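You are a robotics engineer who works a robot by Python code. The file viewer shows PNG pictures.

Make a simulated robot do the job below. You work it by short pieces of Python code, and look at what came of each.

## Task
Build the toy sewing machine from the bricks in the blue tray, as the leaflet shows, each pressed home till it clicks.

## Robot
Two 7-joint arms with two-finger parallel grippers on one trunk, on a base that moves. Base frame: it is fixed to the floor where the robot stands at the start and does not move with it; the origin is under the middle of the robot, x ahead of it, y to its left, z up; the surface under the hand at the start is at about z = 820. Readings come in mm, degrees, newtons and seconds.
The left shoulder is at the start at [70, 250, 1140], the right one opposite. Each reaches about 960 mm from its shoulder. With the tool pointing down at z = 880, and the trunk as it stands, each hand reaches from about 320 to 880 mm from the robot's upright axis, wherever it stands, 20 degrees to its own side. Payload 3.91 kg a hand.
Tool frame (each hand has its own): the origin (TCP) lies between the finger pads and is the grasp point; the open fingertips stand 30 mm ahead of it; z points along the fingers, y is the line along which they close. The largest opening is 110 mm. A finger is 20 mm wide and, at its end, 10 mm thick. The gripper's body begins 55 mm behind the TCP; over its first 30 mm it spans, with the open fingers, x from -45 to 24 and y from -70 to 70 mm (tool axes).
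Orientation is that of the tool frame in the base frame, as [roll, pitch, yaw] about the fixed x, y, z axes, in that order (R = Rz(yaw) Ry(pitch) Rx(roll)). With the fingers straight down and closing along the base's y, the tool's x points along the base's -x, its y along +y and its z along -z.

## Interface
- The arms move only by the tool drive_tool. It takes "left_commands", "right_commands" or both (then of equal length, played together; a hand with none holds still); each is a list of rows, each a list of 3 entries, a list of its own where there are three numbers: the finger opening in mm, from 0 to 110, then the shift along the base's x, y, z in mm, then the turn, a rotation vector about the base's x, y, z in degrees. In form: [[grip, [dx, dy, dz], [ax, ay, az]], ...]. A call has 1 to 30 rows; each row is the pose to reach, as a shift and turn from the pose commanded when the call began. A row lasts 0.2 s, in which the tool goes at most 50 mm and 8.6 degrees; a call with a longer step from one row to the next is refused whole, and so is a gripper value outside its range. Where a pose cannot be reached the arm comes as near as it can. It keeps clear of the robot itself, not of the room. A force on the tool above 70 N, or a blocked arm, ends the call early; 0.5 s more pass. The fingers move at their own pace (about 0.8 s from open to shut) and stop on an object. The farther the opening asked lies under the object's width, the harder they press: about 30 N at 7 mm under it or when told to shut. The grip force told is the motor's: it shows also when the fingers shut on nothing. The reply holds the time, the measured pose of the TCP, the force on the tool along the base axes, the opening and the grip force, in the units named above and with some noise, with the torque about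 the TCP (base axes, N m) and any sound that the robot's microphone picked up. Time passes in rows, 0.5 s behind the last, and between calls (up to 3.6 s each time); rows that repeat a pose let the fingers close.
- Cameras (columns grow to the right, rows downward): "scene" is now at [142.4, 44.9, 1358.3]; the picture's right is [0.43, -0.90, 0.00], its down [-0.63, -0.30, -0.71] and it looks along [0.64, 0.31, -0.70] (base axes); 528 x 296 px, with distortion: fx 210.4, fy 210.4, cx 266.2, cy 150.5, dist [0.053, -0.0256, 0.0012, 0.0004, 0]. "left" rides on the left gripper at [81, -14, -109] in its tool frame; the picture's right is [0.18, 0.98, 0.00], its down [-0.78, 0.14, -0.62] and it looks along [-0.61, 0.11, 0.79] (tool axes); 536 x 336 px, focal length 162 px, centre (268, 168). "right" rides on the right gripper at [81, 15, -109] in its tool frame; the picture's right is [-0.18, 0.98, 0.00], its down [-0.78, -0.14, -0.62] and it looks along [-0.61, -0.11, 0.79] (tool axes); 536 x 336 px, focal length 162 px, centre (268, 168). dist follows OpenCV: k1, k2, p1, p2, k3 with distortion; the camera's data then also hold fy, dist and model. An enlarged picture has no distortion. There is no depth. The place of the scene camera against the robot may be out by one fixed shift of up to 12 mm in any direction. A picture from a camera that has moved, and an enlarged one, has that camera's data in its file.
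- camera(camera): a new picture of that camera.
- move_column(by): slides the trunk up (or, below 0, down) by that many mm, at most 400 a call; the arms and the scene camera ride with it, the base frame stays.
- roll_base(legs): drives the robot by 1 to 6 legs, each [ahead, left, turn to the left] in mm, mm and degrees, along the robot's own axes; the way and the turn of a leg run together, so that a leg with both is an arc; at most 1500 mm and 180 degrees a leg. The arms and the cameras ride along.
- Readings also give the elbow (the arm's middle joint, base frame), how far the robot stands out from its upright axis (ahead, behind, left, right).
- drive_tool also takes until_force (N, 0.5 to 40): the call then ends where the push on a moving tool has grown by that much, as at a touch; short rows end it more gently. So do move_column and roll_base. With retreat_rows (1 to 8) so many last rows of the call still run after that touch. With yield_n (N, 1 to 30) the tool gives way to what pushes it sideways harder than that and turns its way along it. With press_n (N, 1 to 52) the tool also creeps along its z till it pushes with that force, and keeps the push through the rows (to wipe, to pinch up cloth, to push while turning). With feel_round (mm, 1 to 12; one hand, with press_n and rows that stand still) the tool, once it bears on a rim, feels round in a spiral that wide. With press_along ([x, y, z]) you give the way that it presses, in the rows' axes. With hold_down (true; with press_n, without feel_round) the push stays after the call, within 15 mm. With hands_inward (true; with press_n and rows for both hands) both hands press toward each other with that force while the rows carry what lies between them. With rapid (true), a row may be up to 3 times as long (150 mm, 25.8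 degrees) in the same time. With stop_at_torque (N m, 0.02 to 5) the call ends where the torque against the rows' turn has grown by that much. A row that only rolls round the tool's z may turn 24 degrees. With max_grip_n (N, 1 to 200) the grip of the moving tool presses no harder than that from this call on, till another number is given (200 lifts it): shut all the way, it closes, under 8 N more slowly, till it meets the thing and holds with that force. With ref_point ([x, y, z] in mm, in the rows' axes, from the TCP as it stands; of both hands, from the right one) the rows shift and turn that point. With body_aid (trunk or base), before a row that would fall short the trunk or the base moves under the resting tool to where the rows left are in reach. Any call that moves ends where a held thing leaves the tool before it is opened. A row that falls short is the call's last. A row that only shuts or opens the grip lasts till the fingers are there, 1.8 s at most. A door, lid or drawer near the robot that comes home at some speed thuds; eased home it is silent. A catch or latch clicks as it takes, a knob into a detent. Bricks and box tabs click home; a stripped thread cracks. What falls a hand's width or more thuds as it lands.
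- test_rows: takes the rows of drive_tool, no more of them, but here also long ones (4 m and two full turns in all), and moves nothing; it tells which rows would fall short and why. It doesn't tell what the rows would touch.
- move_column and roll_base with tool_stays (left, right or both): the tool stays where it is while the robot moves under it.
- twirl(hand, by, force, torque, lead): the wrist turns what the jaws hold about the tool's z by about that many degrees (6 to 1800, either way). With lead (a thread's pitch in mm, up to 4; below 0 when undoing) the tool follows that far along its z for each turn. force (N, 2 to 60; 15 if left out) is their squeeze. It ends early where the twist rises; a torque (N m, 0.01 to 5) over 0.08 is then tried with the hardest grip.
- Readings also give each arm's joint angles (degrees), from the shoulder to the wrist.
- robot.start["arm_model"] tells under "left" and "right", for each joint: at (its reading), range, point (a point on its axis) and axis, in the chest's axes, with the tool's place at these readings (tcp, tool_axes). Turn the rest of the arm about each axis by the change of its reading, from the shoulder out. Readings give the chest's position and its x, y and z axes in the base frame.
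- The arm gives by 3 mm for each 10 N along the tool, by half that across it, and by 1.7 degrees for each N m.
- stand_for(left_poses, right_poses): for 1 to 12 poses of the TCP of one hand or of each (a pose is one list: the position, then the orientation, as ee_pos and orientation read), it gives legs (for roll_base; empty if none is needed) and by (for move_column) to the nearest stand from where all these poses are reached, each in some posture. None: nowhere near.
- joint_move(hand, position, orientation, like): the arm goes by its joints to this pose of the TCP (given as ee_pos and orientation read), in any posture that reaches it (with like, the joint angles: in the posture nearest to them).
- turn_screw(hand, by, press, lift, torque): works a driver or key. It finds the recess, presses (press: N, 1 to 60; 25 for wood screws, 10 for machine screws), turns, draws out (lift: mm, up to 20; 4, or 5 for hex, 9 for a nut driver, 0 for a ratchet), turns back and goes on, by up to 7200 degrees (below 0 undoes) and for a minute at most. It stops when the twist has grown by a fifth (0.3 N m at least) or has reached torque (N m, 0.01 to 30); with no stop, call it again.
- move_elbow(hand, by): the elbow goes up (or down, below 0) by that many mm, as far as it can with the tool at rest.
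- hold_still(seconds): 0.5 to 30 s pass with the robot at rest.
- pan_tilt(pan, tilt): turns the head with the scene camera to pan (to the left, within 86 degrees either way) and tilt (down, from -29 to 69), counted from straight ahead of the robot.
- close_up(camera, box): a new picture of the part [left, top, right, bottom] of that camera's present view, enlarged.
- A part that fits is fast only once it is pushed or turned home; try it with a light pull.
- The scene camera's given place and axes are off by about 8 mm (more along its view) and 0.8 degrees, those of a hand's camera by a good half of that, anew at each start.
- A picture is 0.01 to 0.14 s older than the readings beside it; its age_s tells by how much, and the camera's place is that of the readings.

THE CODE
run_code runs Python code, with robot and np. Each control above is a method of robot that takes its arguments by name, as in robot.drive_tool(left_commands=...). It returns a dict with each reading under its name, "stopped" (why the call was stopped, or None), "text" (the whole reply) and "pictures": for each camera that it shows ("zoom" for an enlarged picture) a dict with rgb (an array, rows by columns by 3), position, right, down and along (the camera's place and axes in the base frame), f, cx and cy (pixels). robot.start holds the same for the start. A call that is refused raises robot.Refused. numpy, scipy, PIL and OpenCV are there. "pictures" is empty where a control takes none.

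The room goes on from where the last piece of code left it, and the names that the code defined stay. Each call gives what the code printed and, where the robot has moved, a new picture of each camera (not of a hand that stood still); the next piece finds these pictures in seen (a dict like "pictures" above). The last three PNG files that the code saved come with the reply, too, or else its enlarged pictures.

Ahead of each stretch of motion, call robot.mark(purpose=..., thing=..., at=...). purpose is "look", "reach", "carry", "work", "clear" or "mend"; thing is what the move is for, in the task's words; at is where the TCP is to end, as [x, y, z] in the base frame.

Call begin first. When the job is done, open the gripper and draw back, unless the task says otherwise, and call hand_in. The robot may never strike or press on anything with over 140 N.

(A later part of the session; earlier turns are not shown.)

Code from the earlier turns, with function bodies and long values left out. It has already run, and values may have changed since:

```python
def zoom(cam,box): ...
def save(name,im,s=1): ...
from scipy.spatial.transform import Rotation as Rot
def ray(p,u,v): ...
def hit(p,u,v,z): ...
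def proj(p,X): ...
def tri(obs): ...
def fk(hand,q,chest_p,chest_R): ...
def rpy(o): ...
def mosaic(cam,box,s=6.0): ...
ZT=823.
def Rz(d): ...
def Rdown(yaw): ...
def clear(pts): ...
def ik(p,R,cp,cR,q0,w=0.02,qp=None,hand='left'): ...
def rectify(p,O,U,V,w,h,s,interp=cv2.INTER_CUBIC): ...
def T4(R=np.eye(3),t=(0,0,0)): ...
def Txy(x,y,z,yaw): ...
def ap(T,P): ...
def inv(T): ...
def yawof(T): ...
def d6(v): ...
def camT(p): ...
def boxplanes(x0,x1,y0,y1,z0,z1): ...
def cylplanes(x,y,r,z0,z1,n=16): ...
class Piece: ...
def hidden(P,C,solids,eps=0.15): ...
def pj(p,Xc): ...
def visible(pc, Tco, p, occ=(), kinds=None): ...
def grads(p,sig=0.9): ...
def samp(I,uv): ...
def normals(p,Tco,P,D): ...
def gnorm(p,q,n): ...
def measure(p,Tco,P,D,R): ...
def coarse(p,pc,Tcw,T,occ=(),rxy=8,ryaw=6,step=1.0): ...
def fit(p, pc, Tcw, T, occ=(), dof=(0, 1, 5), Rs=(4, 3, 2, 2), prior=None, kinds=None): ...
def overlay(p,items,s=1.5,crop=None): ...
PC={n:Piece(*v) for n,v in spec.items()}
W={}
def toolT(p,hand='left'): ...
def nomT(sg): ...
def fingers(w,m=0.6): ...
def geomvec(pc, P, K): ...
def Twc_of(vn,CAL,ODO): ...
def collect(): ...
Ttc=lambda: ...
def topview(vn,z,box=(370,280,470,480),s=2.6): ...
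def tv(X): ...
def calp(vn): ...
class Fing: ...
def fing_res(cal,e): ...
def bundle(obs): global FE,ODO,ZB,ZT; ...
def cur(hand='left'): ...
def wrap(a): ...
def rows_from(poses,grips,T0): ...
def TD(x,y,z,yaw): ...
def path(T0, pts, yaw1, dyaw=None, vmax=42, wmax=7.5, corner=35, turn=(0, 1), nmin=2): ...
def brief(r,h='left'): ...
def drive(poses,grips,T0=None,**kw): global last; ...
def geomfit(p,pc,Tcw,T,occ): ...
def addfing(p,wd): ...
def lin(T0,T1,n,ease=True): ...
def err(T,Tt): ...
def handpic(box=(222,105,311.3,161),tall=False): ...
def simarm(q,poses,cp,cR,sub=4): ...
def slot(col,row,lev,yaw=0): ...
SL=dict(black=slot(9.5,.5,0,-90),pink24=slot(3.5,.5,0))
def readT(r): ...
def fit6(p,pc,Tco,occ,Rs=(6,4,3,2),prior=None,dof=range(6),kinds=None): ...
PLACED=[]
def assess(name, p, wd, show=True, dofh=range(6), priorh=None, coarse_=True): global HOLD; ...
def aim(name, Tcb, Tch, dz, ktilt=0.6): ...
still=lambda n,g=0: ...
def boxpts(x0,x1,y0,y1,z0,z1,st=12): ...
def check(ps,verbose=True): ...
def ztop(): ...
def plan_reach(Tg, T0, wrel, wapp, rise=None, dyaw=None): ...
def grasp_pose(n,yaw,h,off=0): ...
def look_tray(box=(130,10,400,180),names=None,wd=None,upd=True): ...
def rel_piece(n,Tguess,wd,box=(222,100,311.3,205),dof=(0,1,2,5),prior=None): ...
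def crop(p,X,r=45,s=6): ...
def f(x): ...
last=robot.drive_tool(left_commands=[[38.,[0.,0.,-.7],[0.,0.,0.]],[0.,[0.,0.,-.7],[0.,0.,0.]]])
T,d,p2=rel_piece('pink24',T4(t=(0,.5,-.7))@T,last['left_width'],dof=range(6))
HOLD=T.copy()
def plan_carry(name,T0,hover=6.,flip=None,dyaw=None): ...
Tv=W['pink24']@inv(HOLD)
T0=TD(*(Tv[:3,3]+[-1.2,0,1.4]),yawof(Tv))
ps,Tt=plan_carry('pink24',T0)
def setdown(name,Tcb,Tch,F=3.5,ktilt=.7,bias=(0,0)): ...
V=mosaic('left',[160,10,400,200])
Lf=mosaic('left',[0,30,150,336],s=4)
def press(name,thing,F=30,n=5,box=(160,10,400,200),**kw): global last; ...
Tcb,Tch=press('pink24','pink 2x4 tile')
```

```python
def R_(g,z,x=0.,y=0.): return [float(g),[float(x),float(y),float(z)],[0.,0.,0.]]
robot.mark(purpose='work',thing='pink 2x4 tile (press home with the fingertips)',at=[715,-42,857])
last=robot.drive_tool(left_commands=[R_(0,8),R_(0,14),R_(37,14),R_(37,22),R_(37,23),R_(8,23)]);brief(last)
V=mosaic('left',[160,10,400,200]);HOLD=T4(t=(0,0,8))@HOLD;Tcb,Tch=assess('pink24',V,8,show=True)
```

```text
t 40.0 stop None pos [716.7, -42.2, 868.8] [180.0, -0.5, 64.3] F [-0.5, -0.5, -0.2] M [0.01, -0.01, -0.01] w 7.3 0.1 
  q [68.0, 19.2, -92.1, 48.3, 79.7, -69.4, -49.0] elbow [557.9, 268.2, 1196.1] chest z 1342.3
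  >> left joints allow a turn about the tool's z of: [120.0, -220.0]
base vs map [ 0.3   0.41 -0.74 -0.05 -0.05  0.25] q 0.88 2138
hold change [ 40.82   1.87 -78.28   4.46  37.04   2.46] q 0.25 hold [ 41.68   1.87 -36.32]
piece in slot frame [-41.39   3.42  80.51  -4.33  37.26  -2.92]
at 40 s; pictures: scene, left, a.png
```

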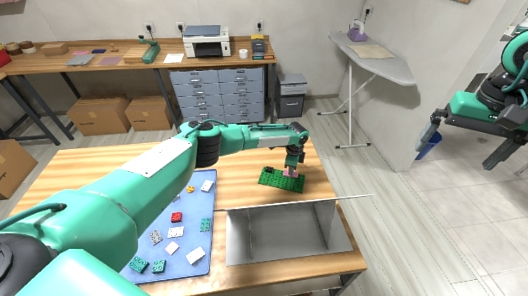

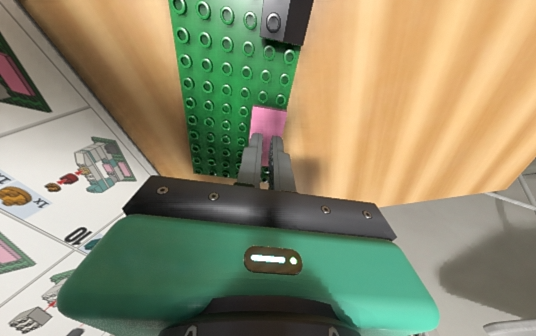

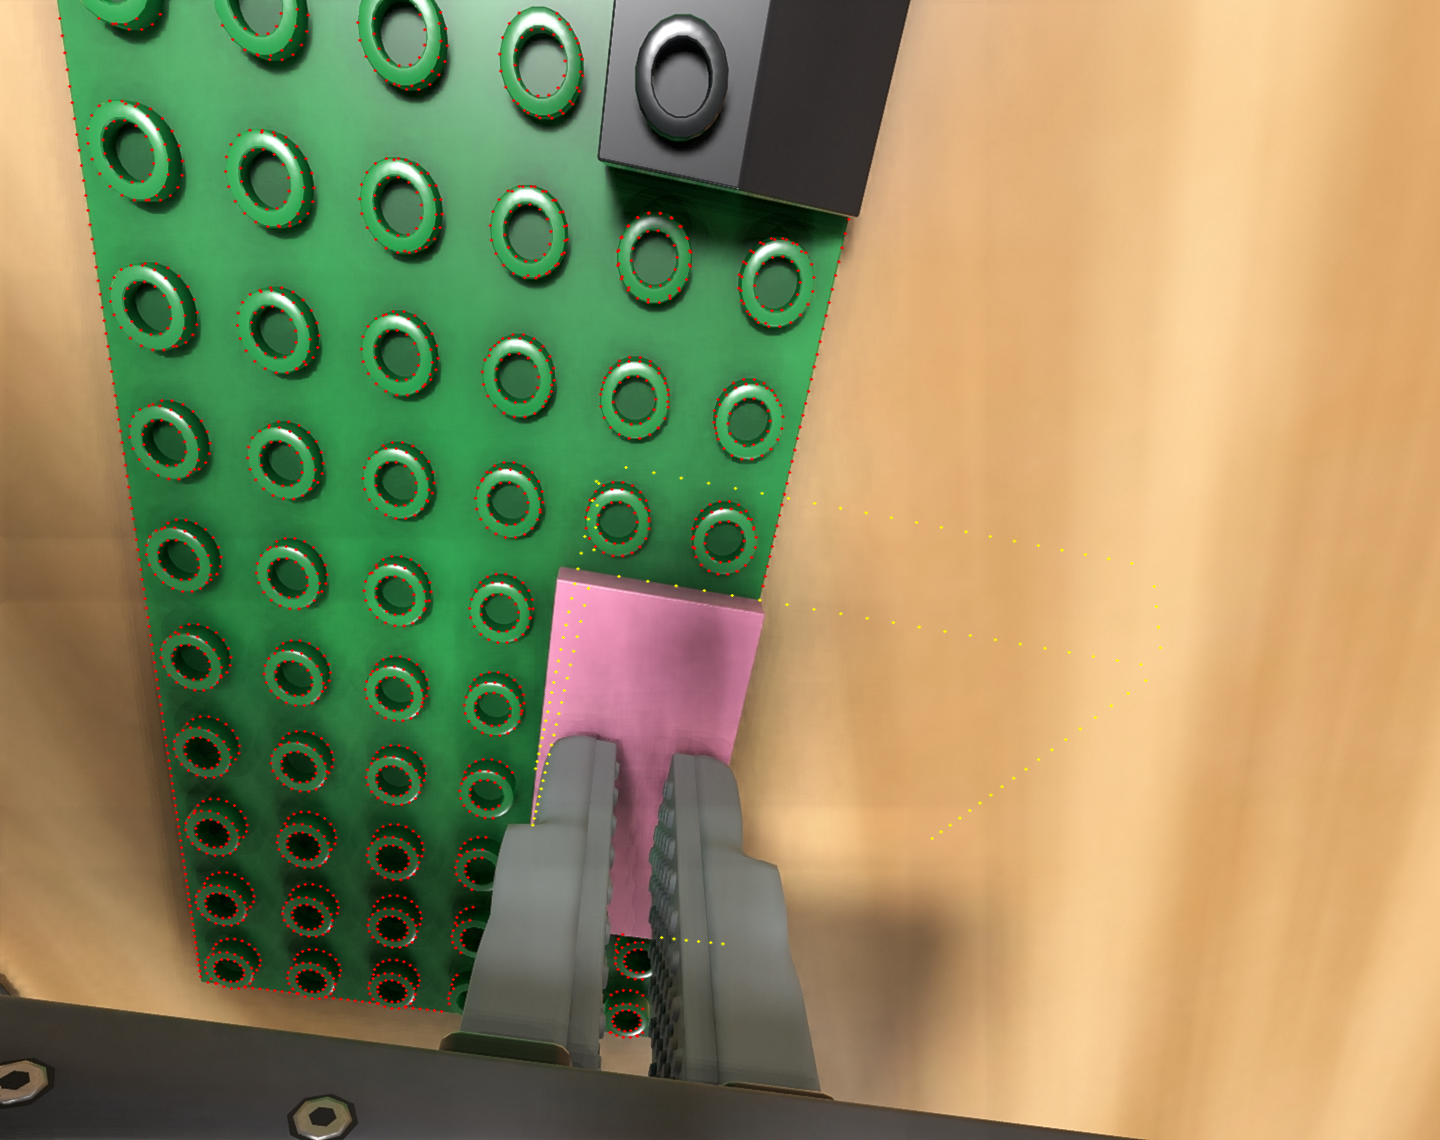

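```python
def seat(name,V,Tcb,wd,zs=(0,1.5,3),dof=(0,1,2,5),kinds=None):
    oc=[(inv(Ttc()),fingers(wd,.6))]+[(Tcb@SL[n],PC[n].solids) for n in PLACED if n!=name];best=None
    for z in zs:
        T,d=fit(V,PC[name],Tcb@SL[name],T4(t=(0,0,z)),oc,dof=dof,Rs=(5,4,3,2),prior=[.7,.7,5,2,2,2],kinds=kinds)
        if d is not None and (best is None or d['q']>best[1]['q']): best=(T,d)
    if best is None: print(name,'not seen');return None
    print(name,'on its seat',err(best[0],np.eye(4)),'q',round(best[1]['q'],2),len(best[1]['P']));return best
seat('pink24',V,Tcb,7.3);seat('black',V,Tcb,7.3)
Tw=readT(last);Ts=Tw@Ttc()@Tcb@SL['pink24'];dl=Ts[:3,3]-ap(Tw,np.array([[0,0,30.7]]))[0];print(dl)
last=robot.drive_tool(left_commands=[R_(8,0,dl[0],dl[1])]*6,press_n=34);brief(last)
V=mosaic('left',[160,10,400,200]);Tcb,_=assess(None,V,8,show=False);seat('pink24',V,Tcb,7.3);save('a.png',V['rgb'][400:1140,250:1050],1.3)
```

```text
pink24 on its seat [0.11 0.04 1.27 0.   0.   0.05] q 1.0 92
black on its seat [ 0.15 -0.02 -0.37  0.    0.   -0.66] q 0.6 137
[ -1.07   0.12 -13.12]
t 41.4 stop None pos [716.1, -41.3, 862.4] [179.9, -0.5, 64.3] F [-3.9, 6.6, 35.2] M [0.12, 0.16, -0.01] w 7.3 0.5 
  q [67.0, 17.8, -91.5, 45.2, 79.6, -68.8, -50.7] elbow [553.6, 257.8, 1191.3] chest z 1342.0
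  >> left joints allow a turn about the tool's z of: [120.0, -220.0]
  >> heard: click
base vs map [ 0.58  0.87 -0.45  0.02  0.02  0.21] q 0.81 2209
pink24 on its seat [ 0.09 -0.03  0.02  0.    0.   -0.  ] q 1.0 90
at 41 s; pictures: scene, left, a.png
```

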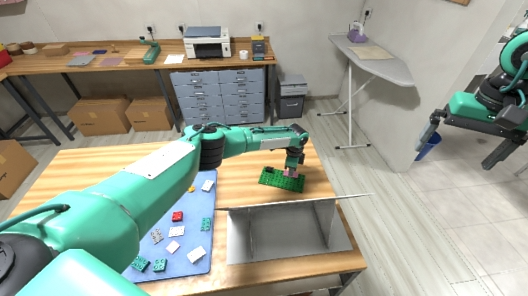

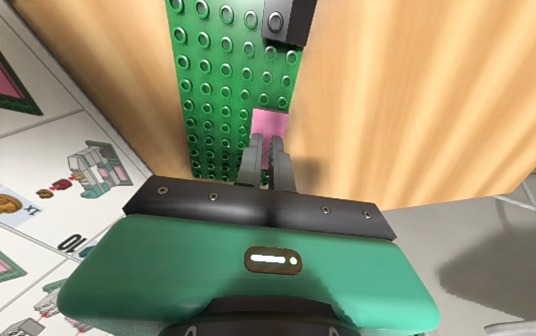

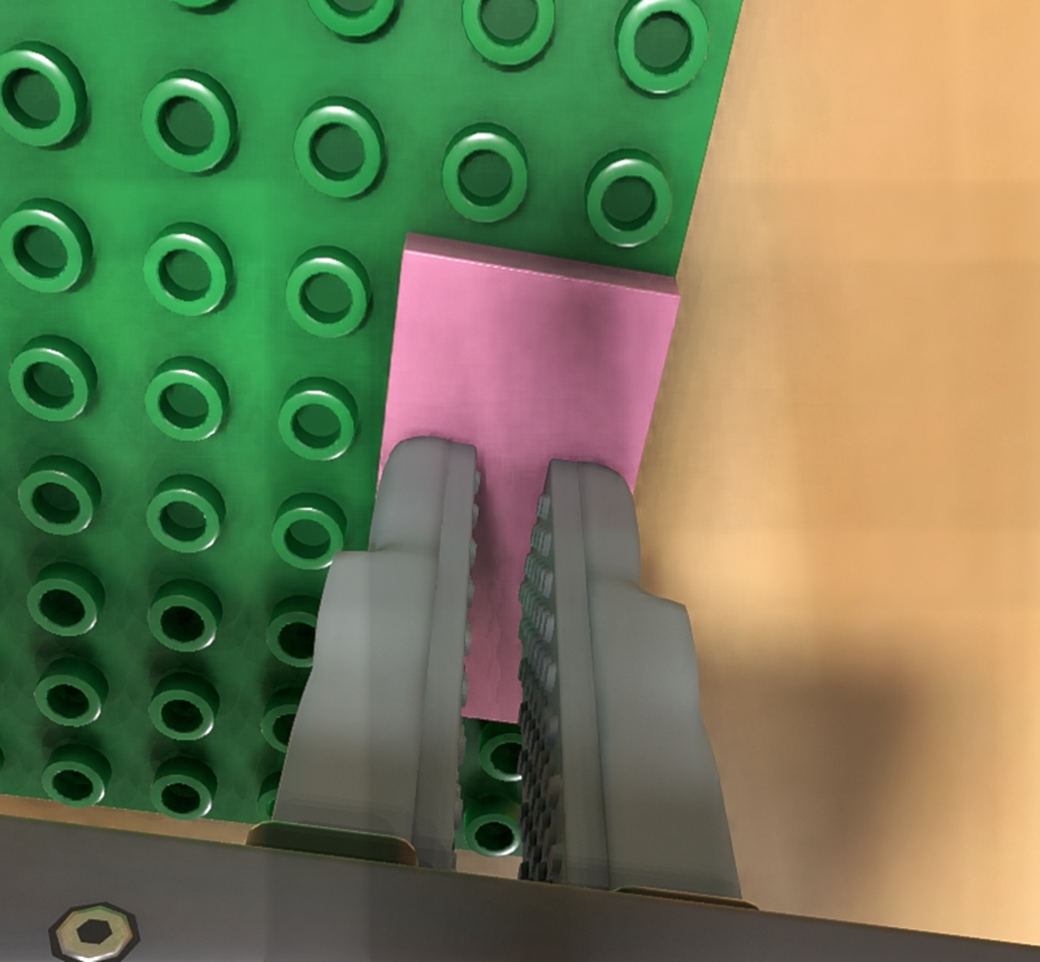

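```python
print('tile top in tool',(Ttc()@Tcb@SL['pink24']@T4(t=(0,0,6.4)))[:3,3])
PLACED.append('pink24');W['base']=Txy(W['base'][0,3]+.4,W['base'][1,3]+.6,W['base'][2,3]-.6,yawof(W['base'])+.15)
def visT(Tcb): return W['base']@inv(Ttc()@Tcb)
TOFF=np.array([-1.2,0.3,1.2])   # tray map -> arm frame
OFFS=[]
def pick(name,thing,yaw,h,T0,wapp=46,wrel=38,off=0,close=True,dyaw=None,skip0=True):
    global HOLD,last,TG
    Tg=T4(t=TOFF)@grasp_pose(name,yaw,h,off);TG=Tg
    ps,gs=plan_reach(Tg,T0,wrel,wapp,dyaw=dyaw);ps,gs=ps[1:],gs[1:]
    if close: ps+=[Tg];gs+=[0]
    if not check(ps): print('NOT RUN');return None
    robot.mark(purpose='reach',thing=thing,at=[float(x) for x in Tg[:3,3]])
    r=drive(ps,gs,T0);print('reading - aim',err(readT(r),Tg))
    return inhand(name,inv(T4(t=-TOFF)@Tg)@W[name],close)
def inhand(name,Tguess,closed=True,box=(222,90,311.3,205)):
    global HOLD
    wd=last['left_width'];p=mosaic('left',box);Tct=inv(Ttc());oc=[(Tct,fingers(wd,.2))];best=(-1,None)
    for dz in(-3,-1.5,0,1.5,3):
        T,sc=coarse(p,PC[name],Tct,T4(t=(0,0,dz))@Tguess,oc,rxy=4.2,ryaw=1.5,step=.35)
        if sc>best[0]: best=(sc,T)
    T,d=fit(p,PC[name],Tct,best[1],oc,dof=(0,1,2,5),Rs=(6,5,4,3,2))
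    T,d=fit(p,PC[name],Tct,T,oc,dof=range(6),Rs=(3,2),prior=[5,5,5,.4,.4,3])
    print(name,'in tool',T[:3,3],Rot.from_matrix(T[:3,:3]).as_euler('xyz',degrees=True),'q',round(d['q'],2),'vs plan',T[:3,3]-Tguess[:3,3])
    HOLD=T;save('a.png',overlay(p,[(Tct@T,d['P'],(255,0,0))],1.4));return T
Ta=visT(Tcb);T0=TD(*(Ta[:3,3]-[0,0,16]),yawof(Ta))
T=pick('w24B','white 2x4 brick',yawof(W['w24B']),10,T0,wapp=46,wrel=8)
```

```text
tile top in tool [-0.41 -0.09 30.79]
17 rows; arm clearance 146 gripper clearance 97 joint margins [101.  40.  49.  42.  81.  43.  79.] max dq 10 end q [ 58.  78. -98.  89.  83. -51. -93.] [ 490.  650. 1290.]
t 46.6 stop None pos [692.5, 448.9, 864.3] [179.9, 0.1, 38.5] F [0.2, 0.8, -0.5] M [0.01, -0.01, 0.02] w 30.5 30.0 
  q [57.2, 79.7, -96.7, 91.1, 81.9, -51.0, -91.5] elbow [490.5, 656.8, 1289.9] chest z 1341.3
  >> left joints allow a turn about the tool's z of: [80.0, -260.0]
reading - aim [-0.94 -2.4   1.78 -0.14  0.02 -0.12]
w24B in tool [ 0.31  0.   40.26] [-179.9    -0.4    -0.41] q 0.82 vs plan [0.31 0.   0.26]
at 47 s; pictures: scene, right, left, a.png
```

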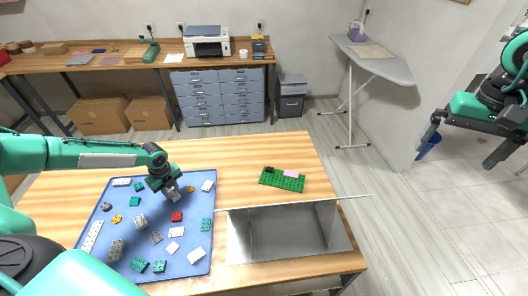

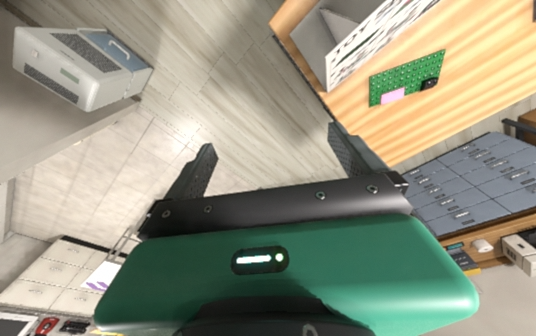

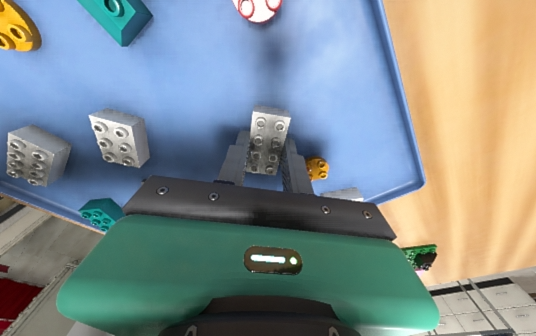

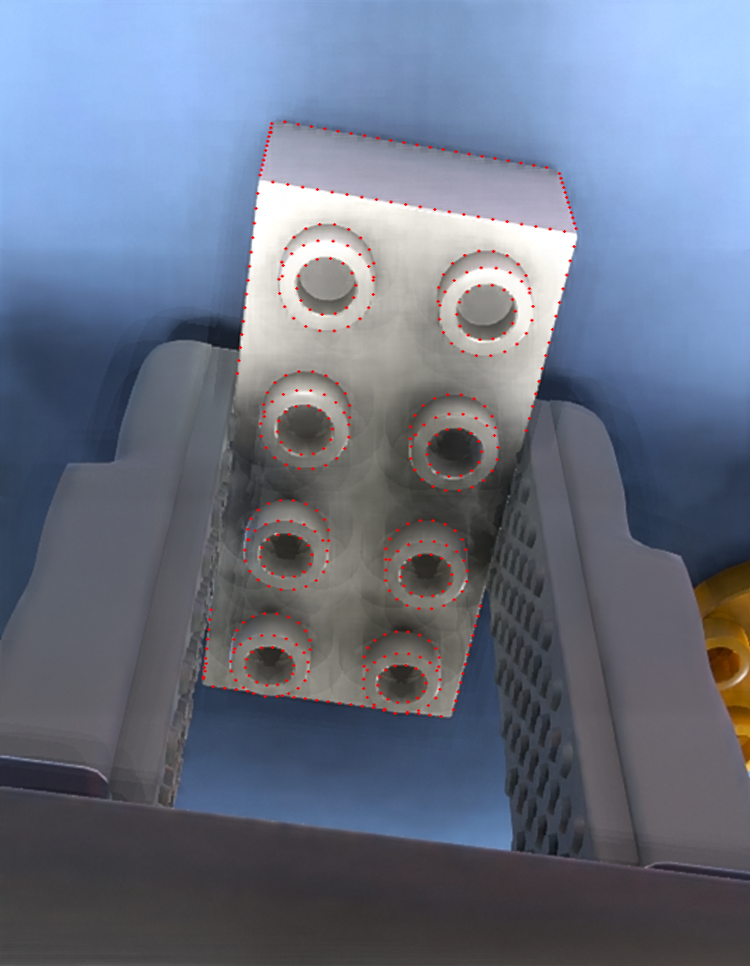

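```python
def setslot(name,col,row,lev,toolyaw,yaws=(0,180)):
    best=min(yaws,key=lambda a:abs(wrap(yawof(W['base']@slot(col,row,lev,a)@inv(HOLD))-toolyaw)));SL[name]=slot(col,row,lev,best)
def carry(name,thing,hover=6.,shift=0.,box=(160,10,400,200),dyaw=None):
    # shift: hover that far along the plate's long axis, away from a neighbour
    global last
    keep=SL[name].copy();SL[name]=T4(t=(shift,0,0))@keep
    ps,Tt=plan_carry(name,TG,hover,dyaw=dyaw);SL[name]=keep
    if not check(ps): print('NOT RUN');return None,None
    robot.mark(purpose='carry',thing=thing,at=[float(x) for x in (W['base']@keep@inv(HOLD))[:3,3]])
    r=drive(ps,0,TG);V=mosaic('left',box);out=assess(name,V,r['left_width']);print('vision - aim',err(visT(out[0]),ps[-1]));return out
setslot('w24B',2.5,3.5,0,64.5)
Tcb,Tch=carry('w24B','white 2x4 brick')
```

```text
16 rows; arm clearance 160 gripper clearance 56 joint margins [101.  46.  51.  47.  81.  41.  80.] max dq 7 end q [ 66.  23. -90.  62.  75. -71. -39.] [ 564.  298. 1190.]
t 51.0 stop None pos [666.7, -36.4, 875.7] [-179.9, -0.1, 64.1] F [0.1, 0.9, -0.5] M [-0.02, -0.01, 0.01] w 30.5 30.1 
  q [66.7, 23.8, -91.2, 62.8, 75.0, -71.0, -38.9] elbow [565.5, 300.8, 1193.7] chest z 1341.6
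  >> left joints allow a turn about the tool's z of: [130.0, -220.0]
base vs map [0.44 0.53 0.09 0.07 0.22 0.08] q 0.8 1344
hold change [ 0.04 -0.05 -0.02  0.03 -0.    0.1 ] q 0.88 hold [ 0.34 -0.05 40.25]
piece in slot frame [-0.35 -0.91 10.21  0.01  0.28 -0.48]
vision - aim [ 0.77 -0.57 -0.2   0.06 -0.17 -0.38]
at 51 s; pictures: scene, left, a.png
```

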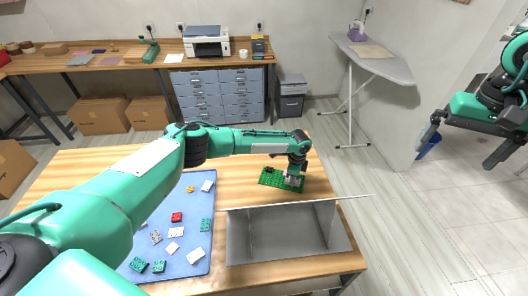

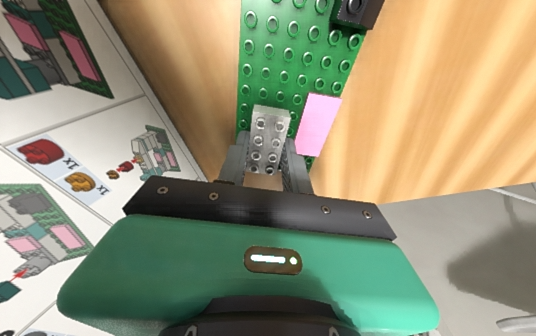

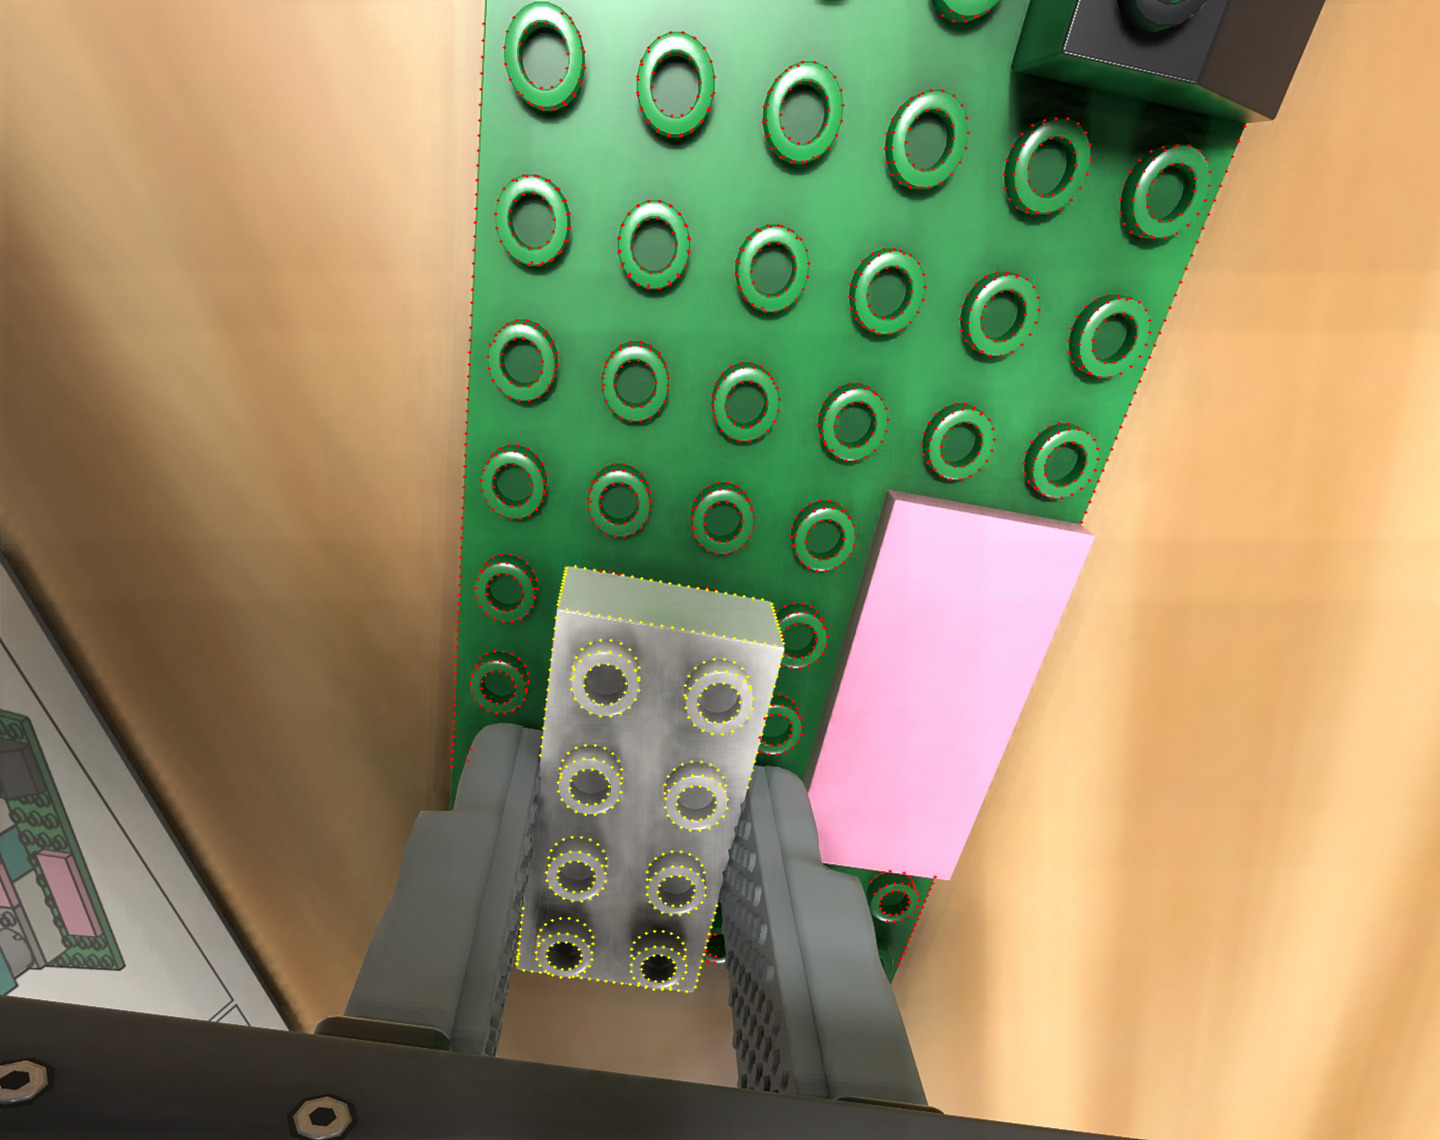

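```python
def place(name,thing,Tcb,Tch,F=32,n=5,box=(160,10,400,200),**kw):
    r=setdown(name,Tcb,Tch,**kw)
    V=mosaic('left',box);Tcb,Tch=assess(name,V,r['left_width'],show=False);e=err(inv(Tcb@SL[name])@Tch,np.eye(4))
    save('a.png',V['rgb'][400:1140,250:1050],1.3)
    if r['stopped'] and np.hypot(e[0],e[1])<.7 and e[2]<3.9 and abs(e[5])<1.5: return press(name,thing,F,n,box)
    print('NOT PRESSED');return Tcb,Tch
Tcb,Tch=place('w24B','white 2x4 brick',Tcb,Tch)
```

```text
correction [-0.75  0.58 -3.71  0.17 -0.09  0.48]
t 52.8 stop stopped in row 7 (left hand): the force on the tool changed by as much as was asked; the commanded pose now lies on the row's line, as far along as the tool got pos [664.3, -34.8, 868.6] [-179.8, -0.1, 64.6] F [-0.2, 0.1, 0.0] M [-0.05, 0.02, -0.01] w 30.5 30.1 
  q [66.0, 23.7, -91.0, 62.5, 74.7, -70.5, -38.5] elbow [561.6, 299.0, 1190.8] chest z 1341.6
  >> left joints allow a turn about the tool's z of: [130.0, -220.0]
  >> stopped in row 7 (left hand): the force on the tool changed by as much as was asked; the commanded pose now lies on the row's line, as far along as the tool got
base vs map [-1.22  1.57 -0.12  0.1   0.24  0.11] q 0.8 1341
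hold change [ 0.02 -0.04  0.01  0.01 -0.    0.1 ] q 0.88 hold [ 0.33 -0.04 40.27]
piece in slot frame [-0.16  0.06  3.29  0.05  0.29 -0.01]
t 54.0 stop None pos [664.1, -35.2, 864.4] [-179.9, -0.2, 64.6] F [-4.1, 7.2, 31.6] M [0.05, 0.15, 0.04] w 30.5 30.1 
  q [65.5, 22.8, -90.7, 60.4, 74.6, -70.3, -39.6] elbow [560.8, 295.9, 1185.7] chest z 1342.1
  >> left joints allow a turn about the tool's z of: [130.0, -220.0]
  >> heard: click
base vs map [-1.34  1.21 -0.9   0.09  0.28  0.07] q 0.8 1354
hold change [-0.01 -0.06 -0.01  0.02 -0.09  0.09] q 0.89 hold [ 0.3  -0.06 40.25]
piece in slot frame [-0.2   0.01 -0.14 -0.07  0.25  0.04]
at 54 s; pictures: scene, left, a.png
```

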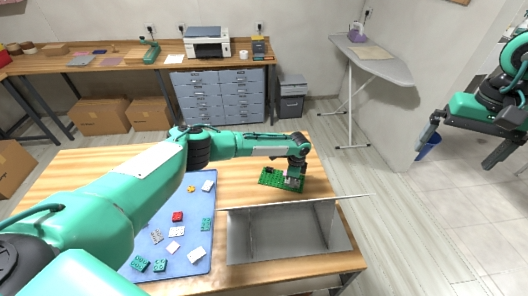

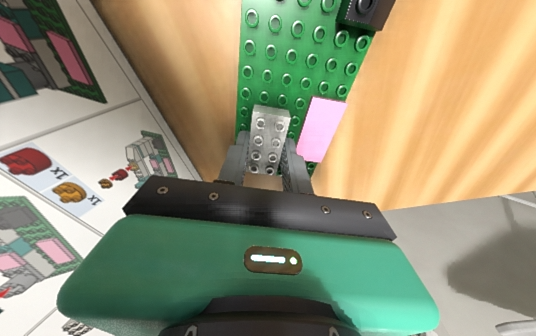

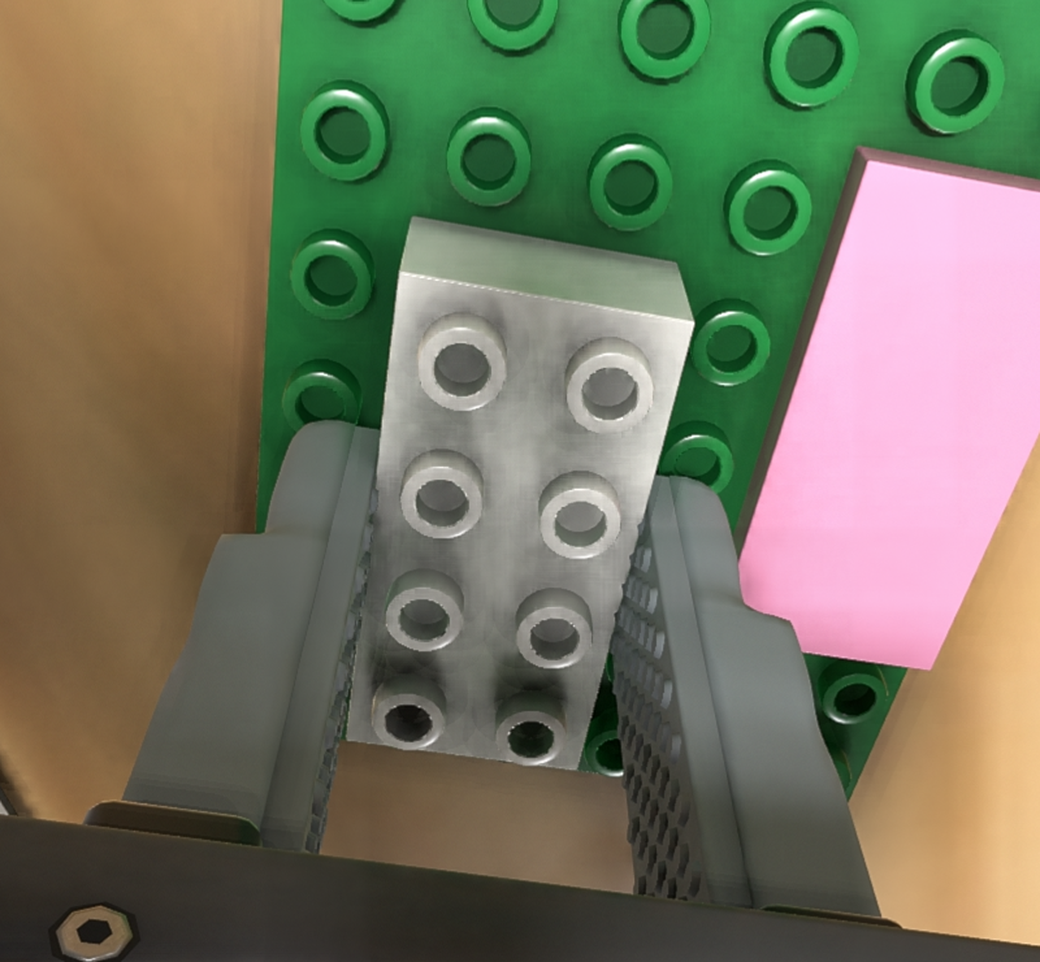

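```python
def release(name,thing,wrel=None,extra=0.3,box=(160,10,400,200)):
    global last
    F=last['left_contact_force'][2];dz=max(0,F)/2.15+extra;wrel=wrel or last['left_width']+8
    robot.mark(purpose='clear',thing=thing,at=[float(x) for x in last['left_ee_pos']])
    last=robot.drive_tool(left_commands=[R_(0,dz*.55),R_(0,dz),R_(0,dz),R_(wrel,dz)]);brief(last)
    V=mosaic('left',box);Tcb,_=assess(None,V,last['left_width'],show=False) if False else assess_placed(name,V)
    seat(name,V,Tcb,last['left_width'],zs=(0,));return Tcb,wrel
BE=[]
def assess_placed(name,V):
    if name not in PLACED: PLACED.append(name)
    Tcb,_=assess(None,V,last['left_width'],show=False)
    return Tcb,None
def room(name,yaw,h,w,off=0):
    Tg=grasp_pose(name,yaw,h,off);out=[]
    FP=[]
    for sg in(1,-1):
        for t,z0,z1 in((10.5,10,30.8),(16,-20,11)):
            y0,y1=sorted((sg*w/2,sg*(w/2+t)));FP.append(boxpts(-10,10,y0,y1,z0,z1,2.5))
    FP=ap(Tg,np.vstack(FP))
    for n in W:
        if n in PLACED+[name,'base']: continue
        pc=PC[n];L=ap(inv(W[n]),FP);top=pc.h+(4.5 if pc.studs else 0)
        dxy=np.hypot(L[:,0],L[:,1])-pc.a if pc.kind=='round' else np.hypot(np.maximum(abs(L[:,0])-pc.a,0),np.maximum(abs(L[:,1])-pc.b,0))
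        out.append((round(np.hypot(np.maximum(dxy,0),np.maximum(L[:,2]-top,0)).min(),1),n))
    print(name,round(yaw),'room',sorted(out)[:2]);return sorted(out)[0][0]
Tcb,wr=release('w24B','white 2x4 brick')
Ta=visT(Tcb);T0=TD(*(Ta[:3,3]),yawof(Ta));print(err(Ta,T0))
y=yawof(W['t22A'])+180
if room('t22A',y,10,44)>5: T=pick('t22A','teal 2x2 brick',y,10,T0,wapp=44,wrel=wr)
```

```text
t 55.3 stop None pos [666.1, -33.4, 865.1] [-179.9, -0.2, 64.6] F [-0.3, 0.1, 1.2] M [0.0, 0.02, -0.03] w 38.6 0.0 
  q [65.5, 23.5, -90.6, 61.8, 74.2, -70.5, -38.8] elbow [563.2, 301.3, 1182.9] chest z 1340.4
  >> left joints allow a turn about the tool's z of: [130.0, -220.0]
base vs map [1.18 1.81 0.73 0.   0.25 0.03] q 0.78 1401
w24B on its seat [0.02 0.04 0.1  0.   0.   0.02] q 0.87 537
[ 0.    0.    0.    0.22 -0.24 -0.  ]
t22A 117 room [(np.float64(14.5), 'w24A'), (np.float64(16.2), 'tslope')]
20 rows; arm clearance 162 gripper clearance 58 joint margins [102.  47.  55.  54.  63.  42. 128.] max dq 6 end q [ 50.  81. -92.  69. 101. -50. -44.] [ 478.  665. 1290.]
t 60.8 stop None pos [751.5, 588.6, 861.6] [-180.0, -0.7, 117.3] F [0.8, 0.4, 0.0] M [-0.01, 0.0, 0.01] w 30.7 30.2 
  q [45.8, 81.6, -86.6, 70.6, 98.4, -50.2, -41.6] elbow [475.4, 671.6, 1289.8] chest z 1343.3
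  >> left joints allow a turn about the tool's z of: [130.0, -210.0]
reading - aim [-1.4   0.33 -0.92  0.62  0.32  0.39]
t22A in tool [-3.12 -0.04 39.67] [ 179.93    0.42 -179.94] q 0.76 vs plan [-3.12 -0.04 -0.33]
at 61 s; pictures: scene, right, left, a.png
```

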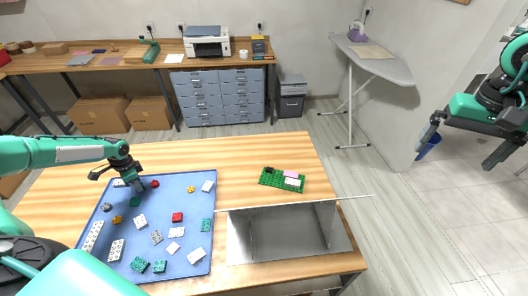

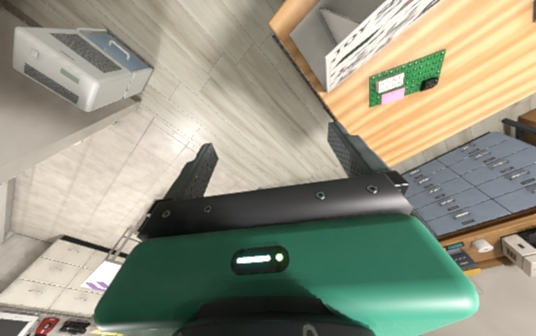

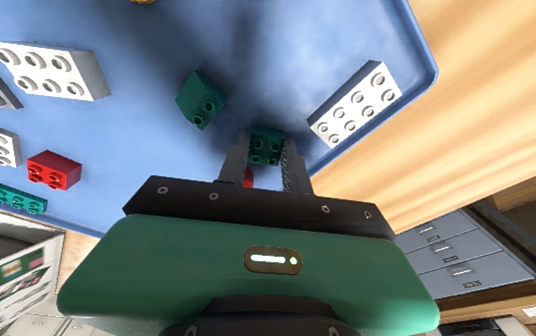

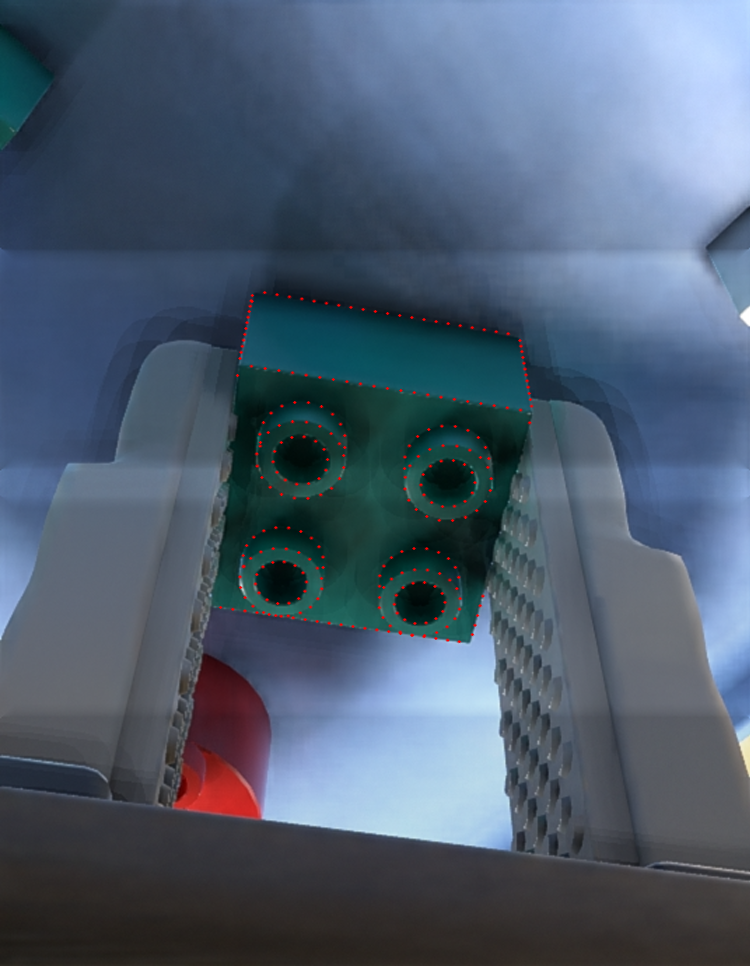

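```python
setslot('t22A',5.5,3.5,0,64.5,yaws=(0,90,180,270))
Tcb,Tch=carry('t22A','teal 2x2 brick',hover=6,shift=5)
```

```text
18 rows; arm clearance 175 gripper clearance 76 joint margins [104.  52.  61.  55.  65.  40. 129.] max dq 5 end q [ 63.  29. -86.  65.  72. -72. -43.] [ 567.  344. 1184.]
t 64.9 stop None pos [687.5, 18.6, 876.8] [179.7, -0.5, 65.3] F [-0.2, 0.3, 0.0] M [-0.01, 0.0, 0.03] w 30.7 29.9 
  q [65.3, 30.8, -89.4, 67.8, 73.6, -71.1, -39.7] elbow [573.4, 349.9, 1195.3] chest z 1343.7
  >> left joints allow a turn about the tool's z of: [130.0, -220.0]
base vs map [ 0.44  1.04  0.32 -0.04  0.13  0.1 ] q 0.83 1519
hold change [-0.31 -0.04  0.13  0.22 -0.76  0.07] q 0.91 hold [-3.44 -0.08 39.81]
piece in slot frame [-6.3  -3.08 11.55  0.11 -0.59  0.27]
vision - aim [-2.33  2.75  1.29  0.37 -0.61  0.34]
at 65 s; pictures: scene, left, a.png
```

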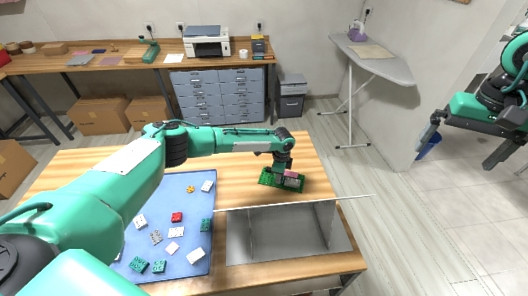

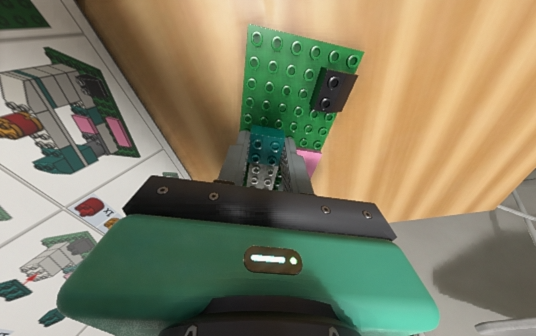

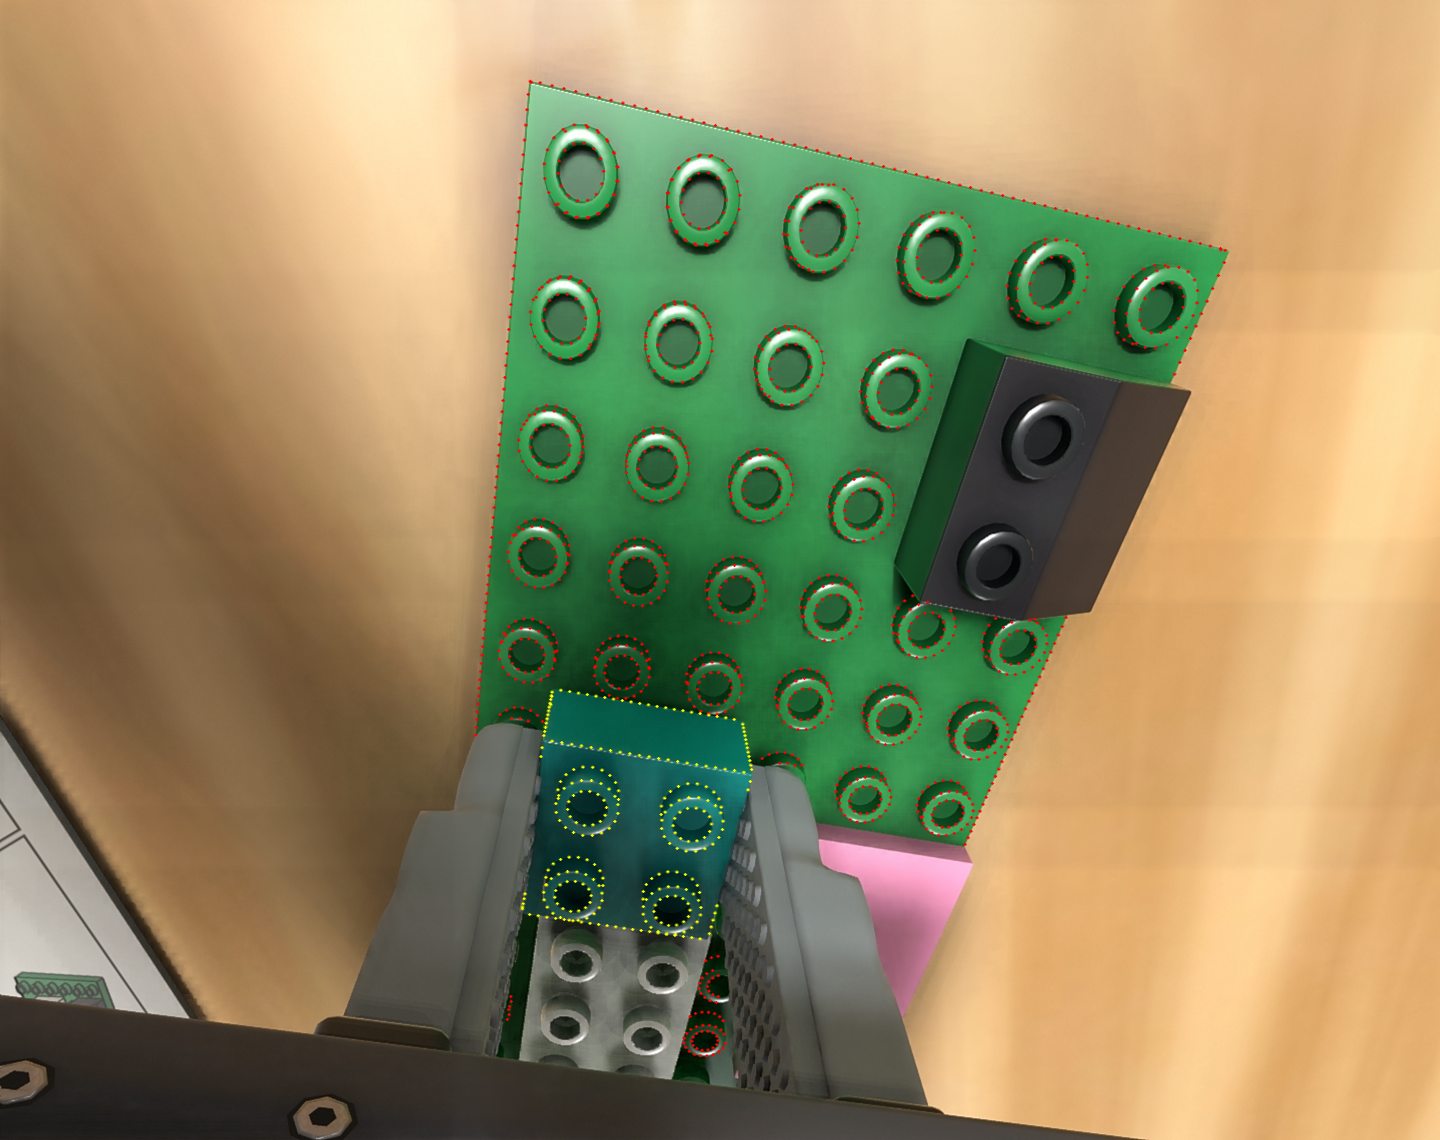

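```python
def setdown(name,Tcb,Tch,F=3.5,ktilt=.6,bias=0.):
    e=err(inv(Tcb@SL[name])@Tch,np.eye(4));z0=e[2];lat=np.hypot(e[0],e[1]);zl=min(z0-.5,6.8)
    Tw,Ta=aim(name,Tcb,Tch,zl,ktilt);Ta=T4(t=W['base'][:3,0]*bias)@Ta
    print('correction',err(Ta,Tw))
    ps=lin(Tw,Ta,1+int(lat>1.5)+int(lat>4 or z0>14))
    ps+=[T4(t=(0,0,-z))@Ta for z in np.cumsum([.7 if lat>4 else 1.2]+[1.4]*7)]
    return drive(ps,0,Tw,until_force=F)
Tcb,Tch=place('t22A','teal 2x2 brick',Tcb,Tch,F=28,bias=.15)
```

```text
correction [ 0.11 -7.13 -4.72  0.35 -0.09 -0.27]
t 67.0 stop stopped in row 8 (left hand): the force on the tool changed by as much as was asked; the commanded pose now lies on the row's line, as far along as the tool got pos [688.2, 8.3, 868.9] [179.8, -0.6, 64.9] F [-0.5, -0.5, 0.4] M [0.02, 0.01, 0.03] w 30.7 30.6 
  q [64.9, 28.9, -89.2, 65.1, 73.6, -70.7, -41.0] elbow [570.1, 336.7, 1189.4] chest z 1343.7
  >> left joints allow a turn about the tool's z of: [130.0, -220.0]
  >> stopped in row 8 (left hand): the force on the tool changed by as much as was asked; the commanded pose now lies on the row's line, as far along as the tool got
base vs map [-0.12 -1.48  0.09  0.04  0.07  0.24] q 0.82 1570
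hold change [-0.39  0.08  0.18 -0.05 -0.86  0.01] q 0.9 hold [-3.51  0.03 39.85]
piece in slot frame [ 0.14  1.41  3.83  0.25 -0.69 -0.23]
NOT PRESSED
at 67 s; pictures: scene, left, a.png
```

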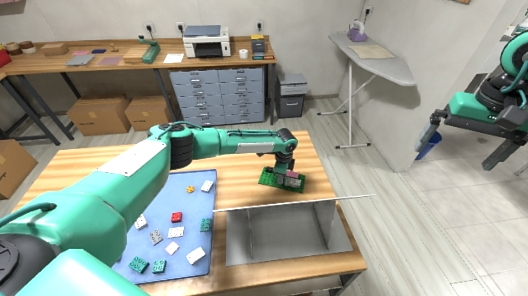

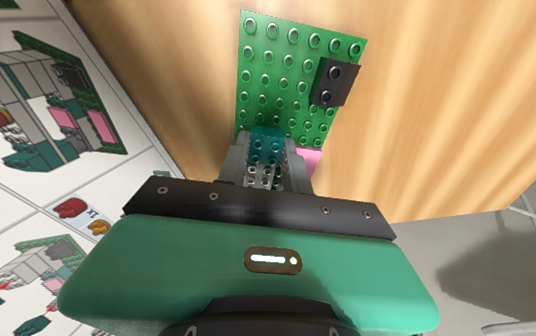

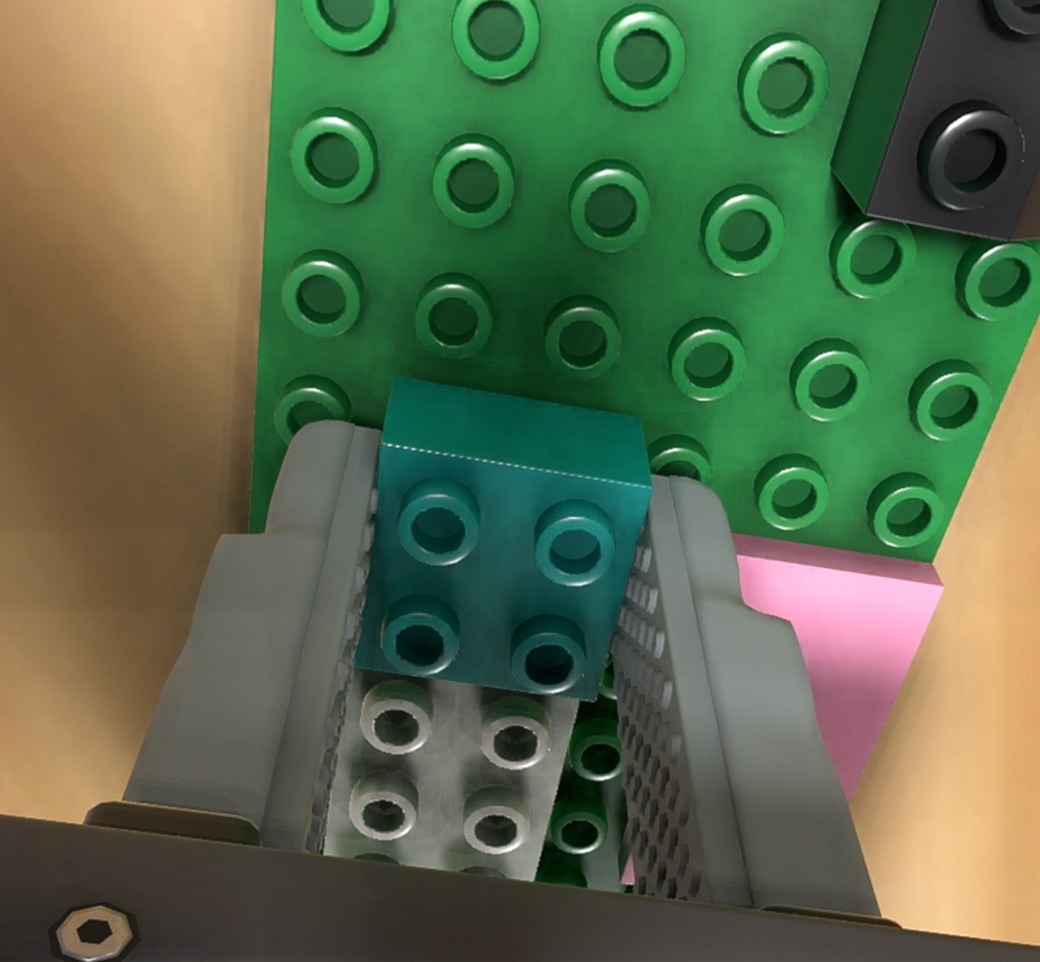

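```python
def nudge(name,thing,Tcb,Tch,F=30,n=5,box=(160,10,400,200),ktilt=.4,bias=0.):
    e=err(inv(Tcb@SL[name])@Tch,np.eye(4))
    Tw,Ta=aim(name,Tcb,Tch,max(e[2],3.8)+1.0,ktilt);Ta=T4(t=W['base'][:3,0]*bias)@Ta;print('correction',err(Ta,Tw))
    r=drive([Ta,Ta]+[T4(t=(0,0,-1.3*k))@Ta for k in range(1,8)],0,Tw,until_force=3.5)
    V=mosaic('left',box);Tcb,Tch=assess(name,V,r['left_width'],show=False);e=err(inv(Tcb@SL[name])@Tch,np.eye(4))
    save('a.png',V['rgb'][400:1140,250:1050],1.3)
    if r['stopped'] and np.hypot(e[0],e[1])<.7 and e[2]<3.9 and abs(e[5])<1.5: return press(name,thing,F,n,box)
    print('NOT PRESSED');return Tcb,Tch
Tcb,Tch=nudge('t22A','teal 2x2 brick',Tcb,Tch,F=28,bias=.1)
```

```text
correction [-1.2   0.61  1.02  0.29 -0.02  0.22]
t 68.7 stop stopped in row 6 (left hand): the force on the tool changed by as much as was asked; the commanded pose now lies on the row's line, as far along as the tool got pos [687.0, 8.2, 867.0] [-179.9, -0.9, 64.9] F [0.5, -0.6, -0.1] M [-0.02, 0.02, 0.0] w 30.7 30.0 
  q [64.8, 28.6, -89.3, 64.8, 73.4, -71.2, -40.9] elbow [570.5, 339.5, 1187.5] chest z 1343.7
  >> left joints allow a turn about the tool's z of: [130.0, -220.0]
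  >> stopped in row 6 (left hand): the force on the tool changed by as much as was asked; the commanded pose now lies on the row's line, as far along as the tool got
base vs map [-0.08 -1.64 -0.87 -0.06  0.26 -0.02] q 0.82 1560
hold change [-0.4   0.05  0.25  0.02 -0.8   0.01] q 0.92 hold [-3.52  0.01 39.93]
piece in slot frame [ 0.51  0.01  2.76  0.02 -0.17  0.04]
t 69.8 stop None pos [688.3, 8.1, 864.3] [-180.0, -0.8, 64.9] F [-3.2, 5.9, 28.9] M [0.08, 0.13, 0.01] w 30.7 30.1 
  q [64.3, 27.9, -88.9, 63.1, 73.4, -70.8, -42.0] elbow [567.9, 332.3, 1186.5] chest z 1343.7
  >> left joints allow a turn about the tool's z of: [130.0, -220.0]
  >> heard: click
base vs map [ 1.22 -1.84 -0.25 -0.07  0.24 -0.02] q 0.81 1531
hold change [-0.8   0.08 -0.34 -0.1  -2.35 -0.04] q 0.71 hold [-3.92  0.03 39.34]
piece in slot frame [ 0.89  0.07  0.03  0.22 -1.81  0.09]
at 70 s; pictures: scene, left, a.png
```

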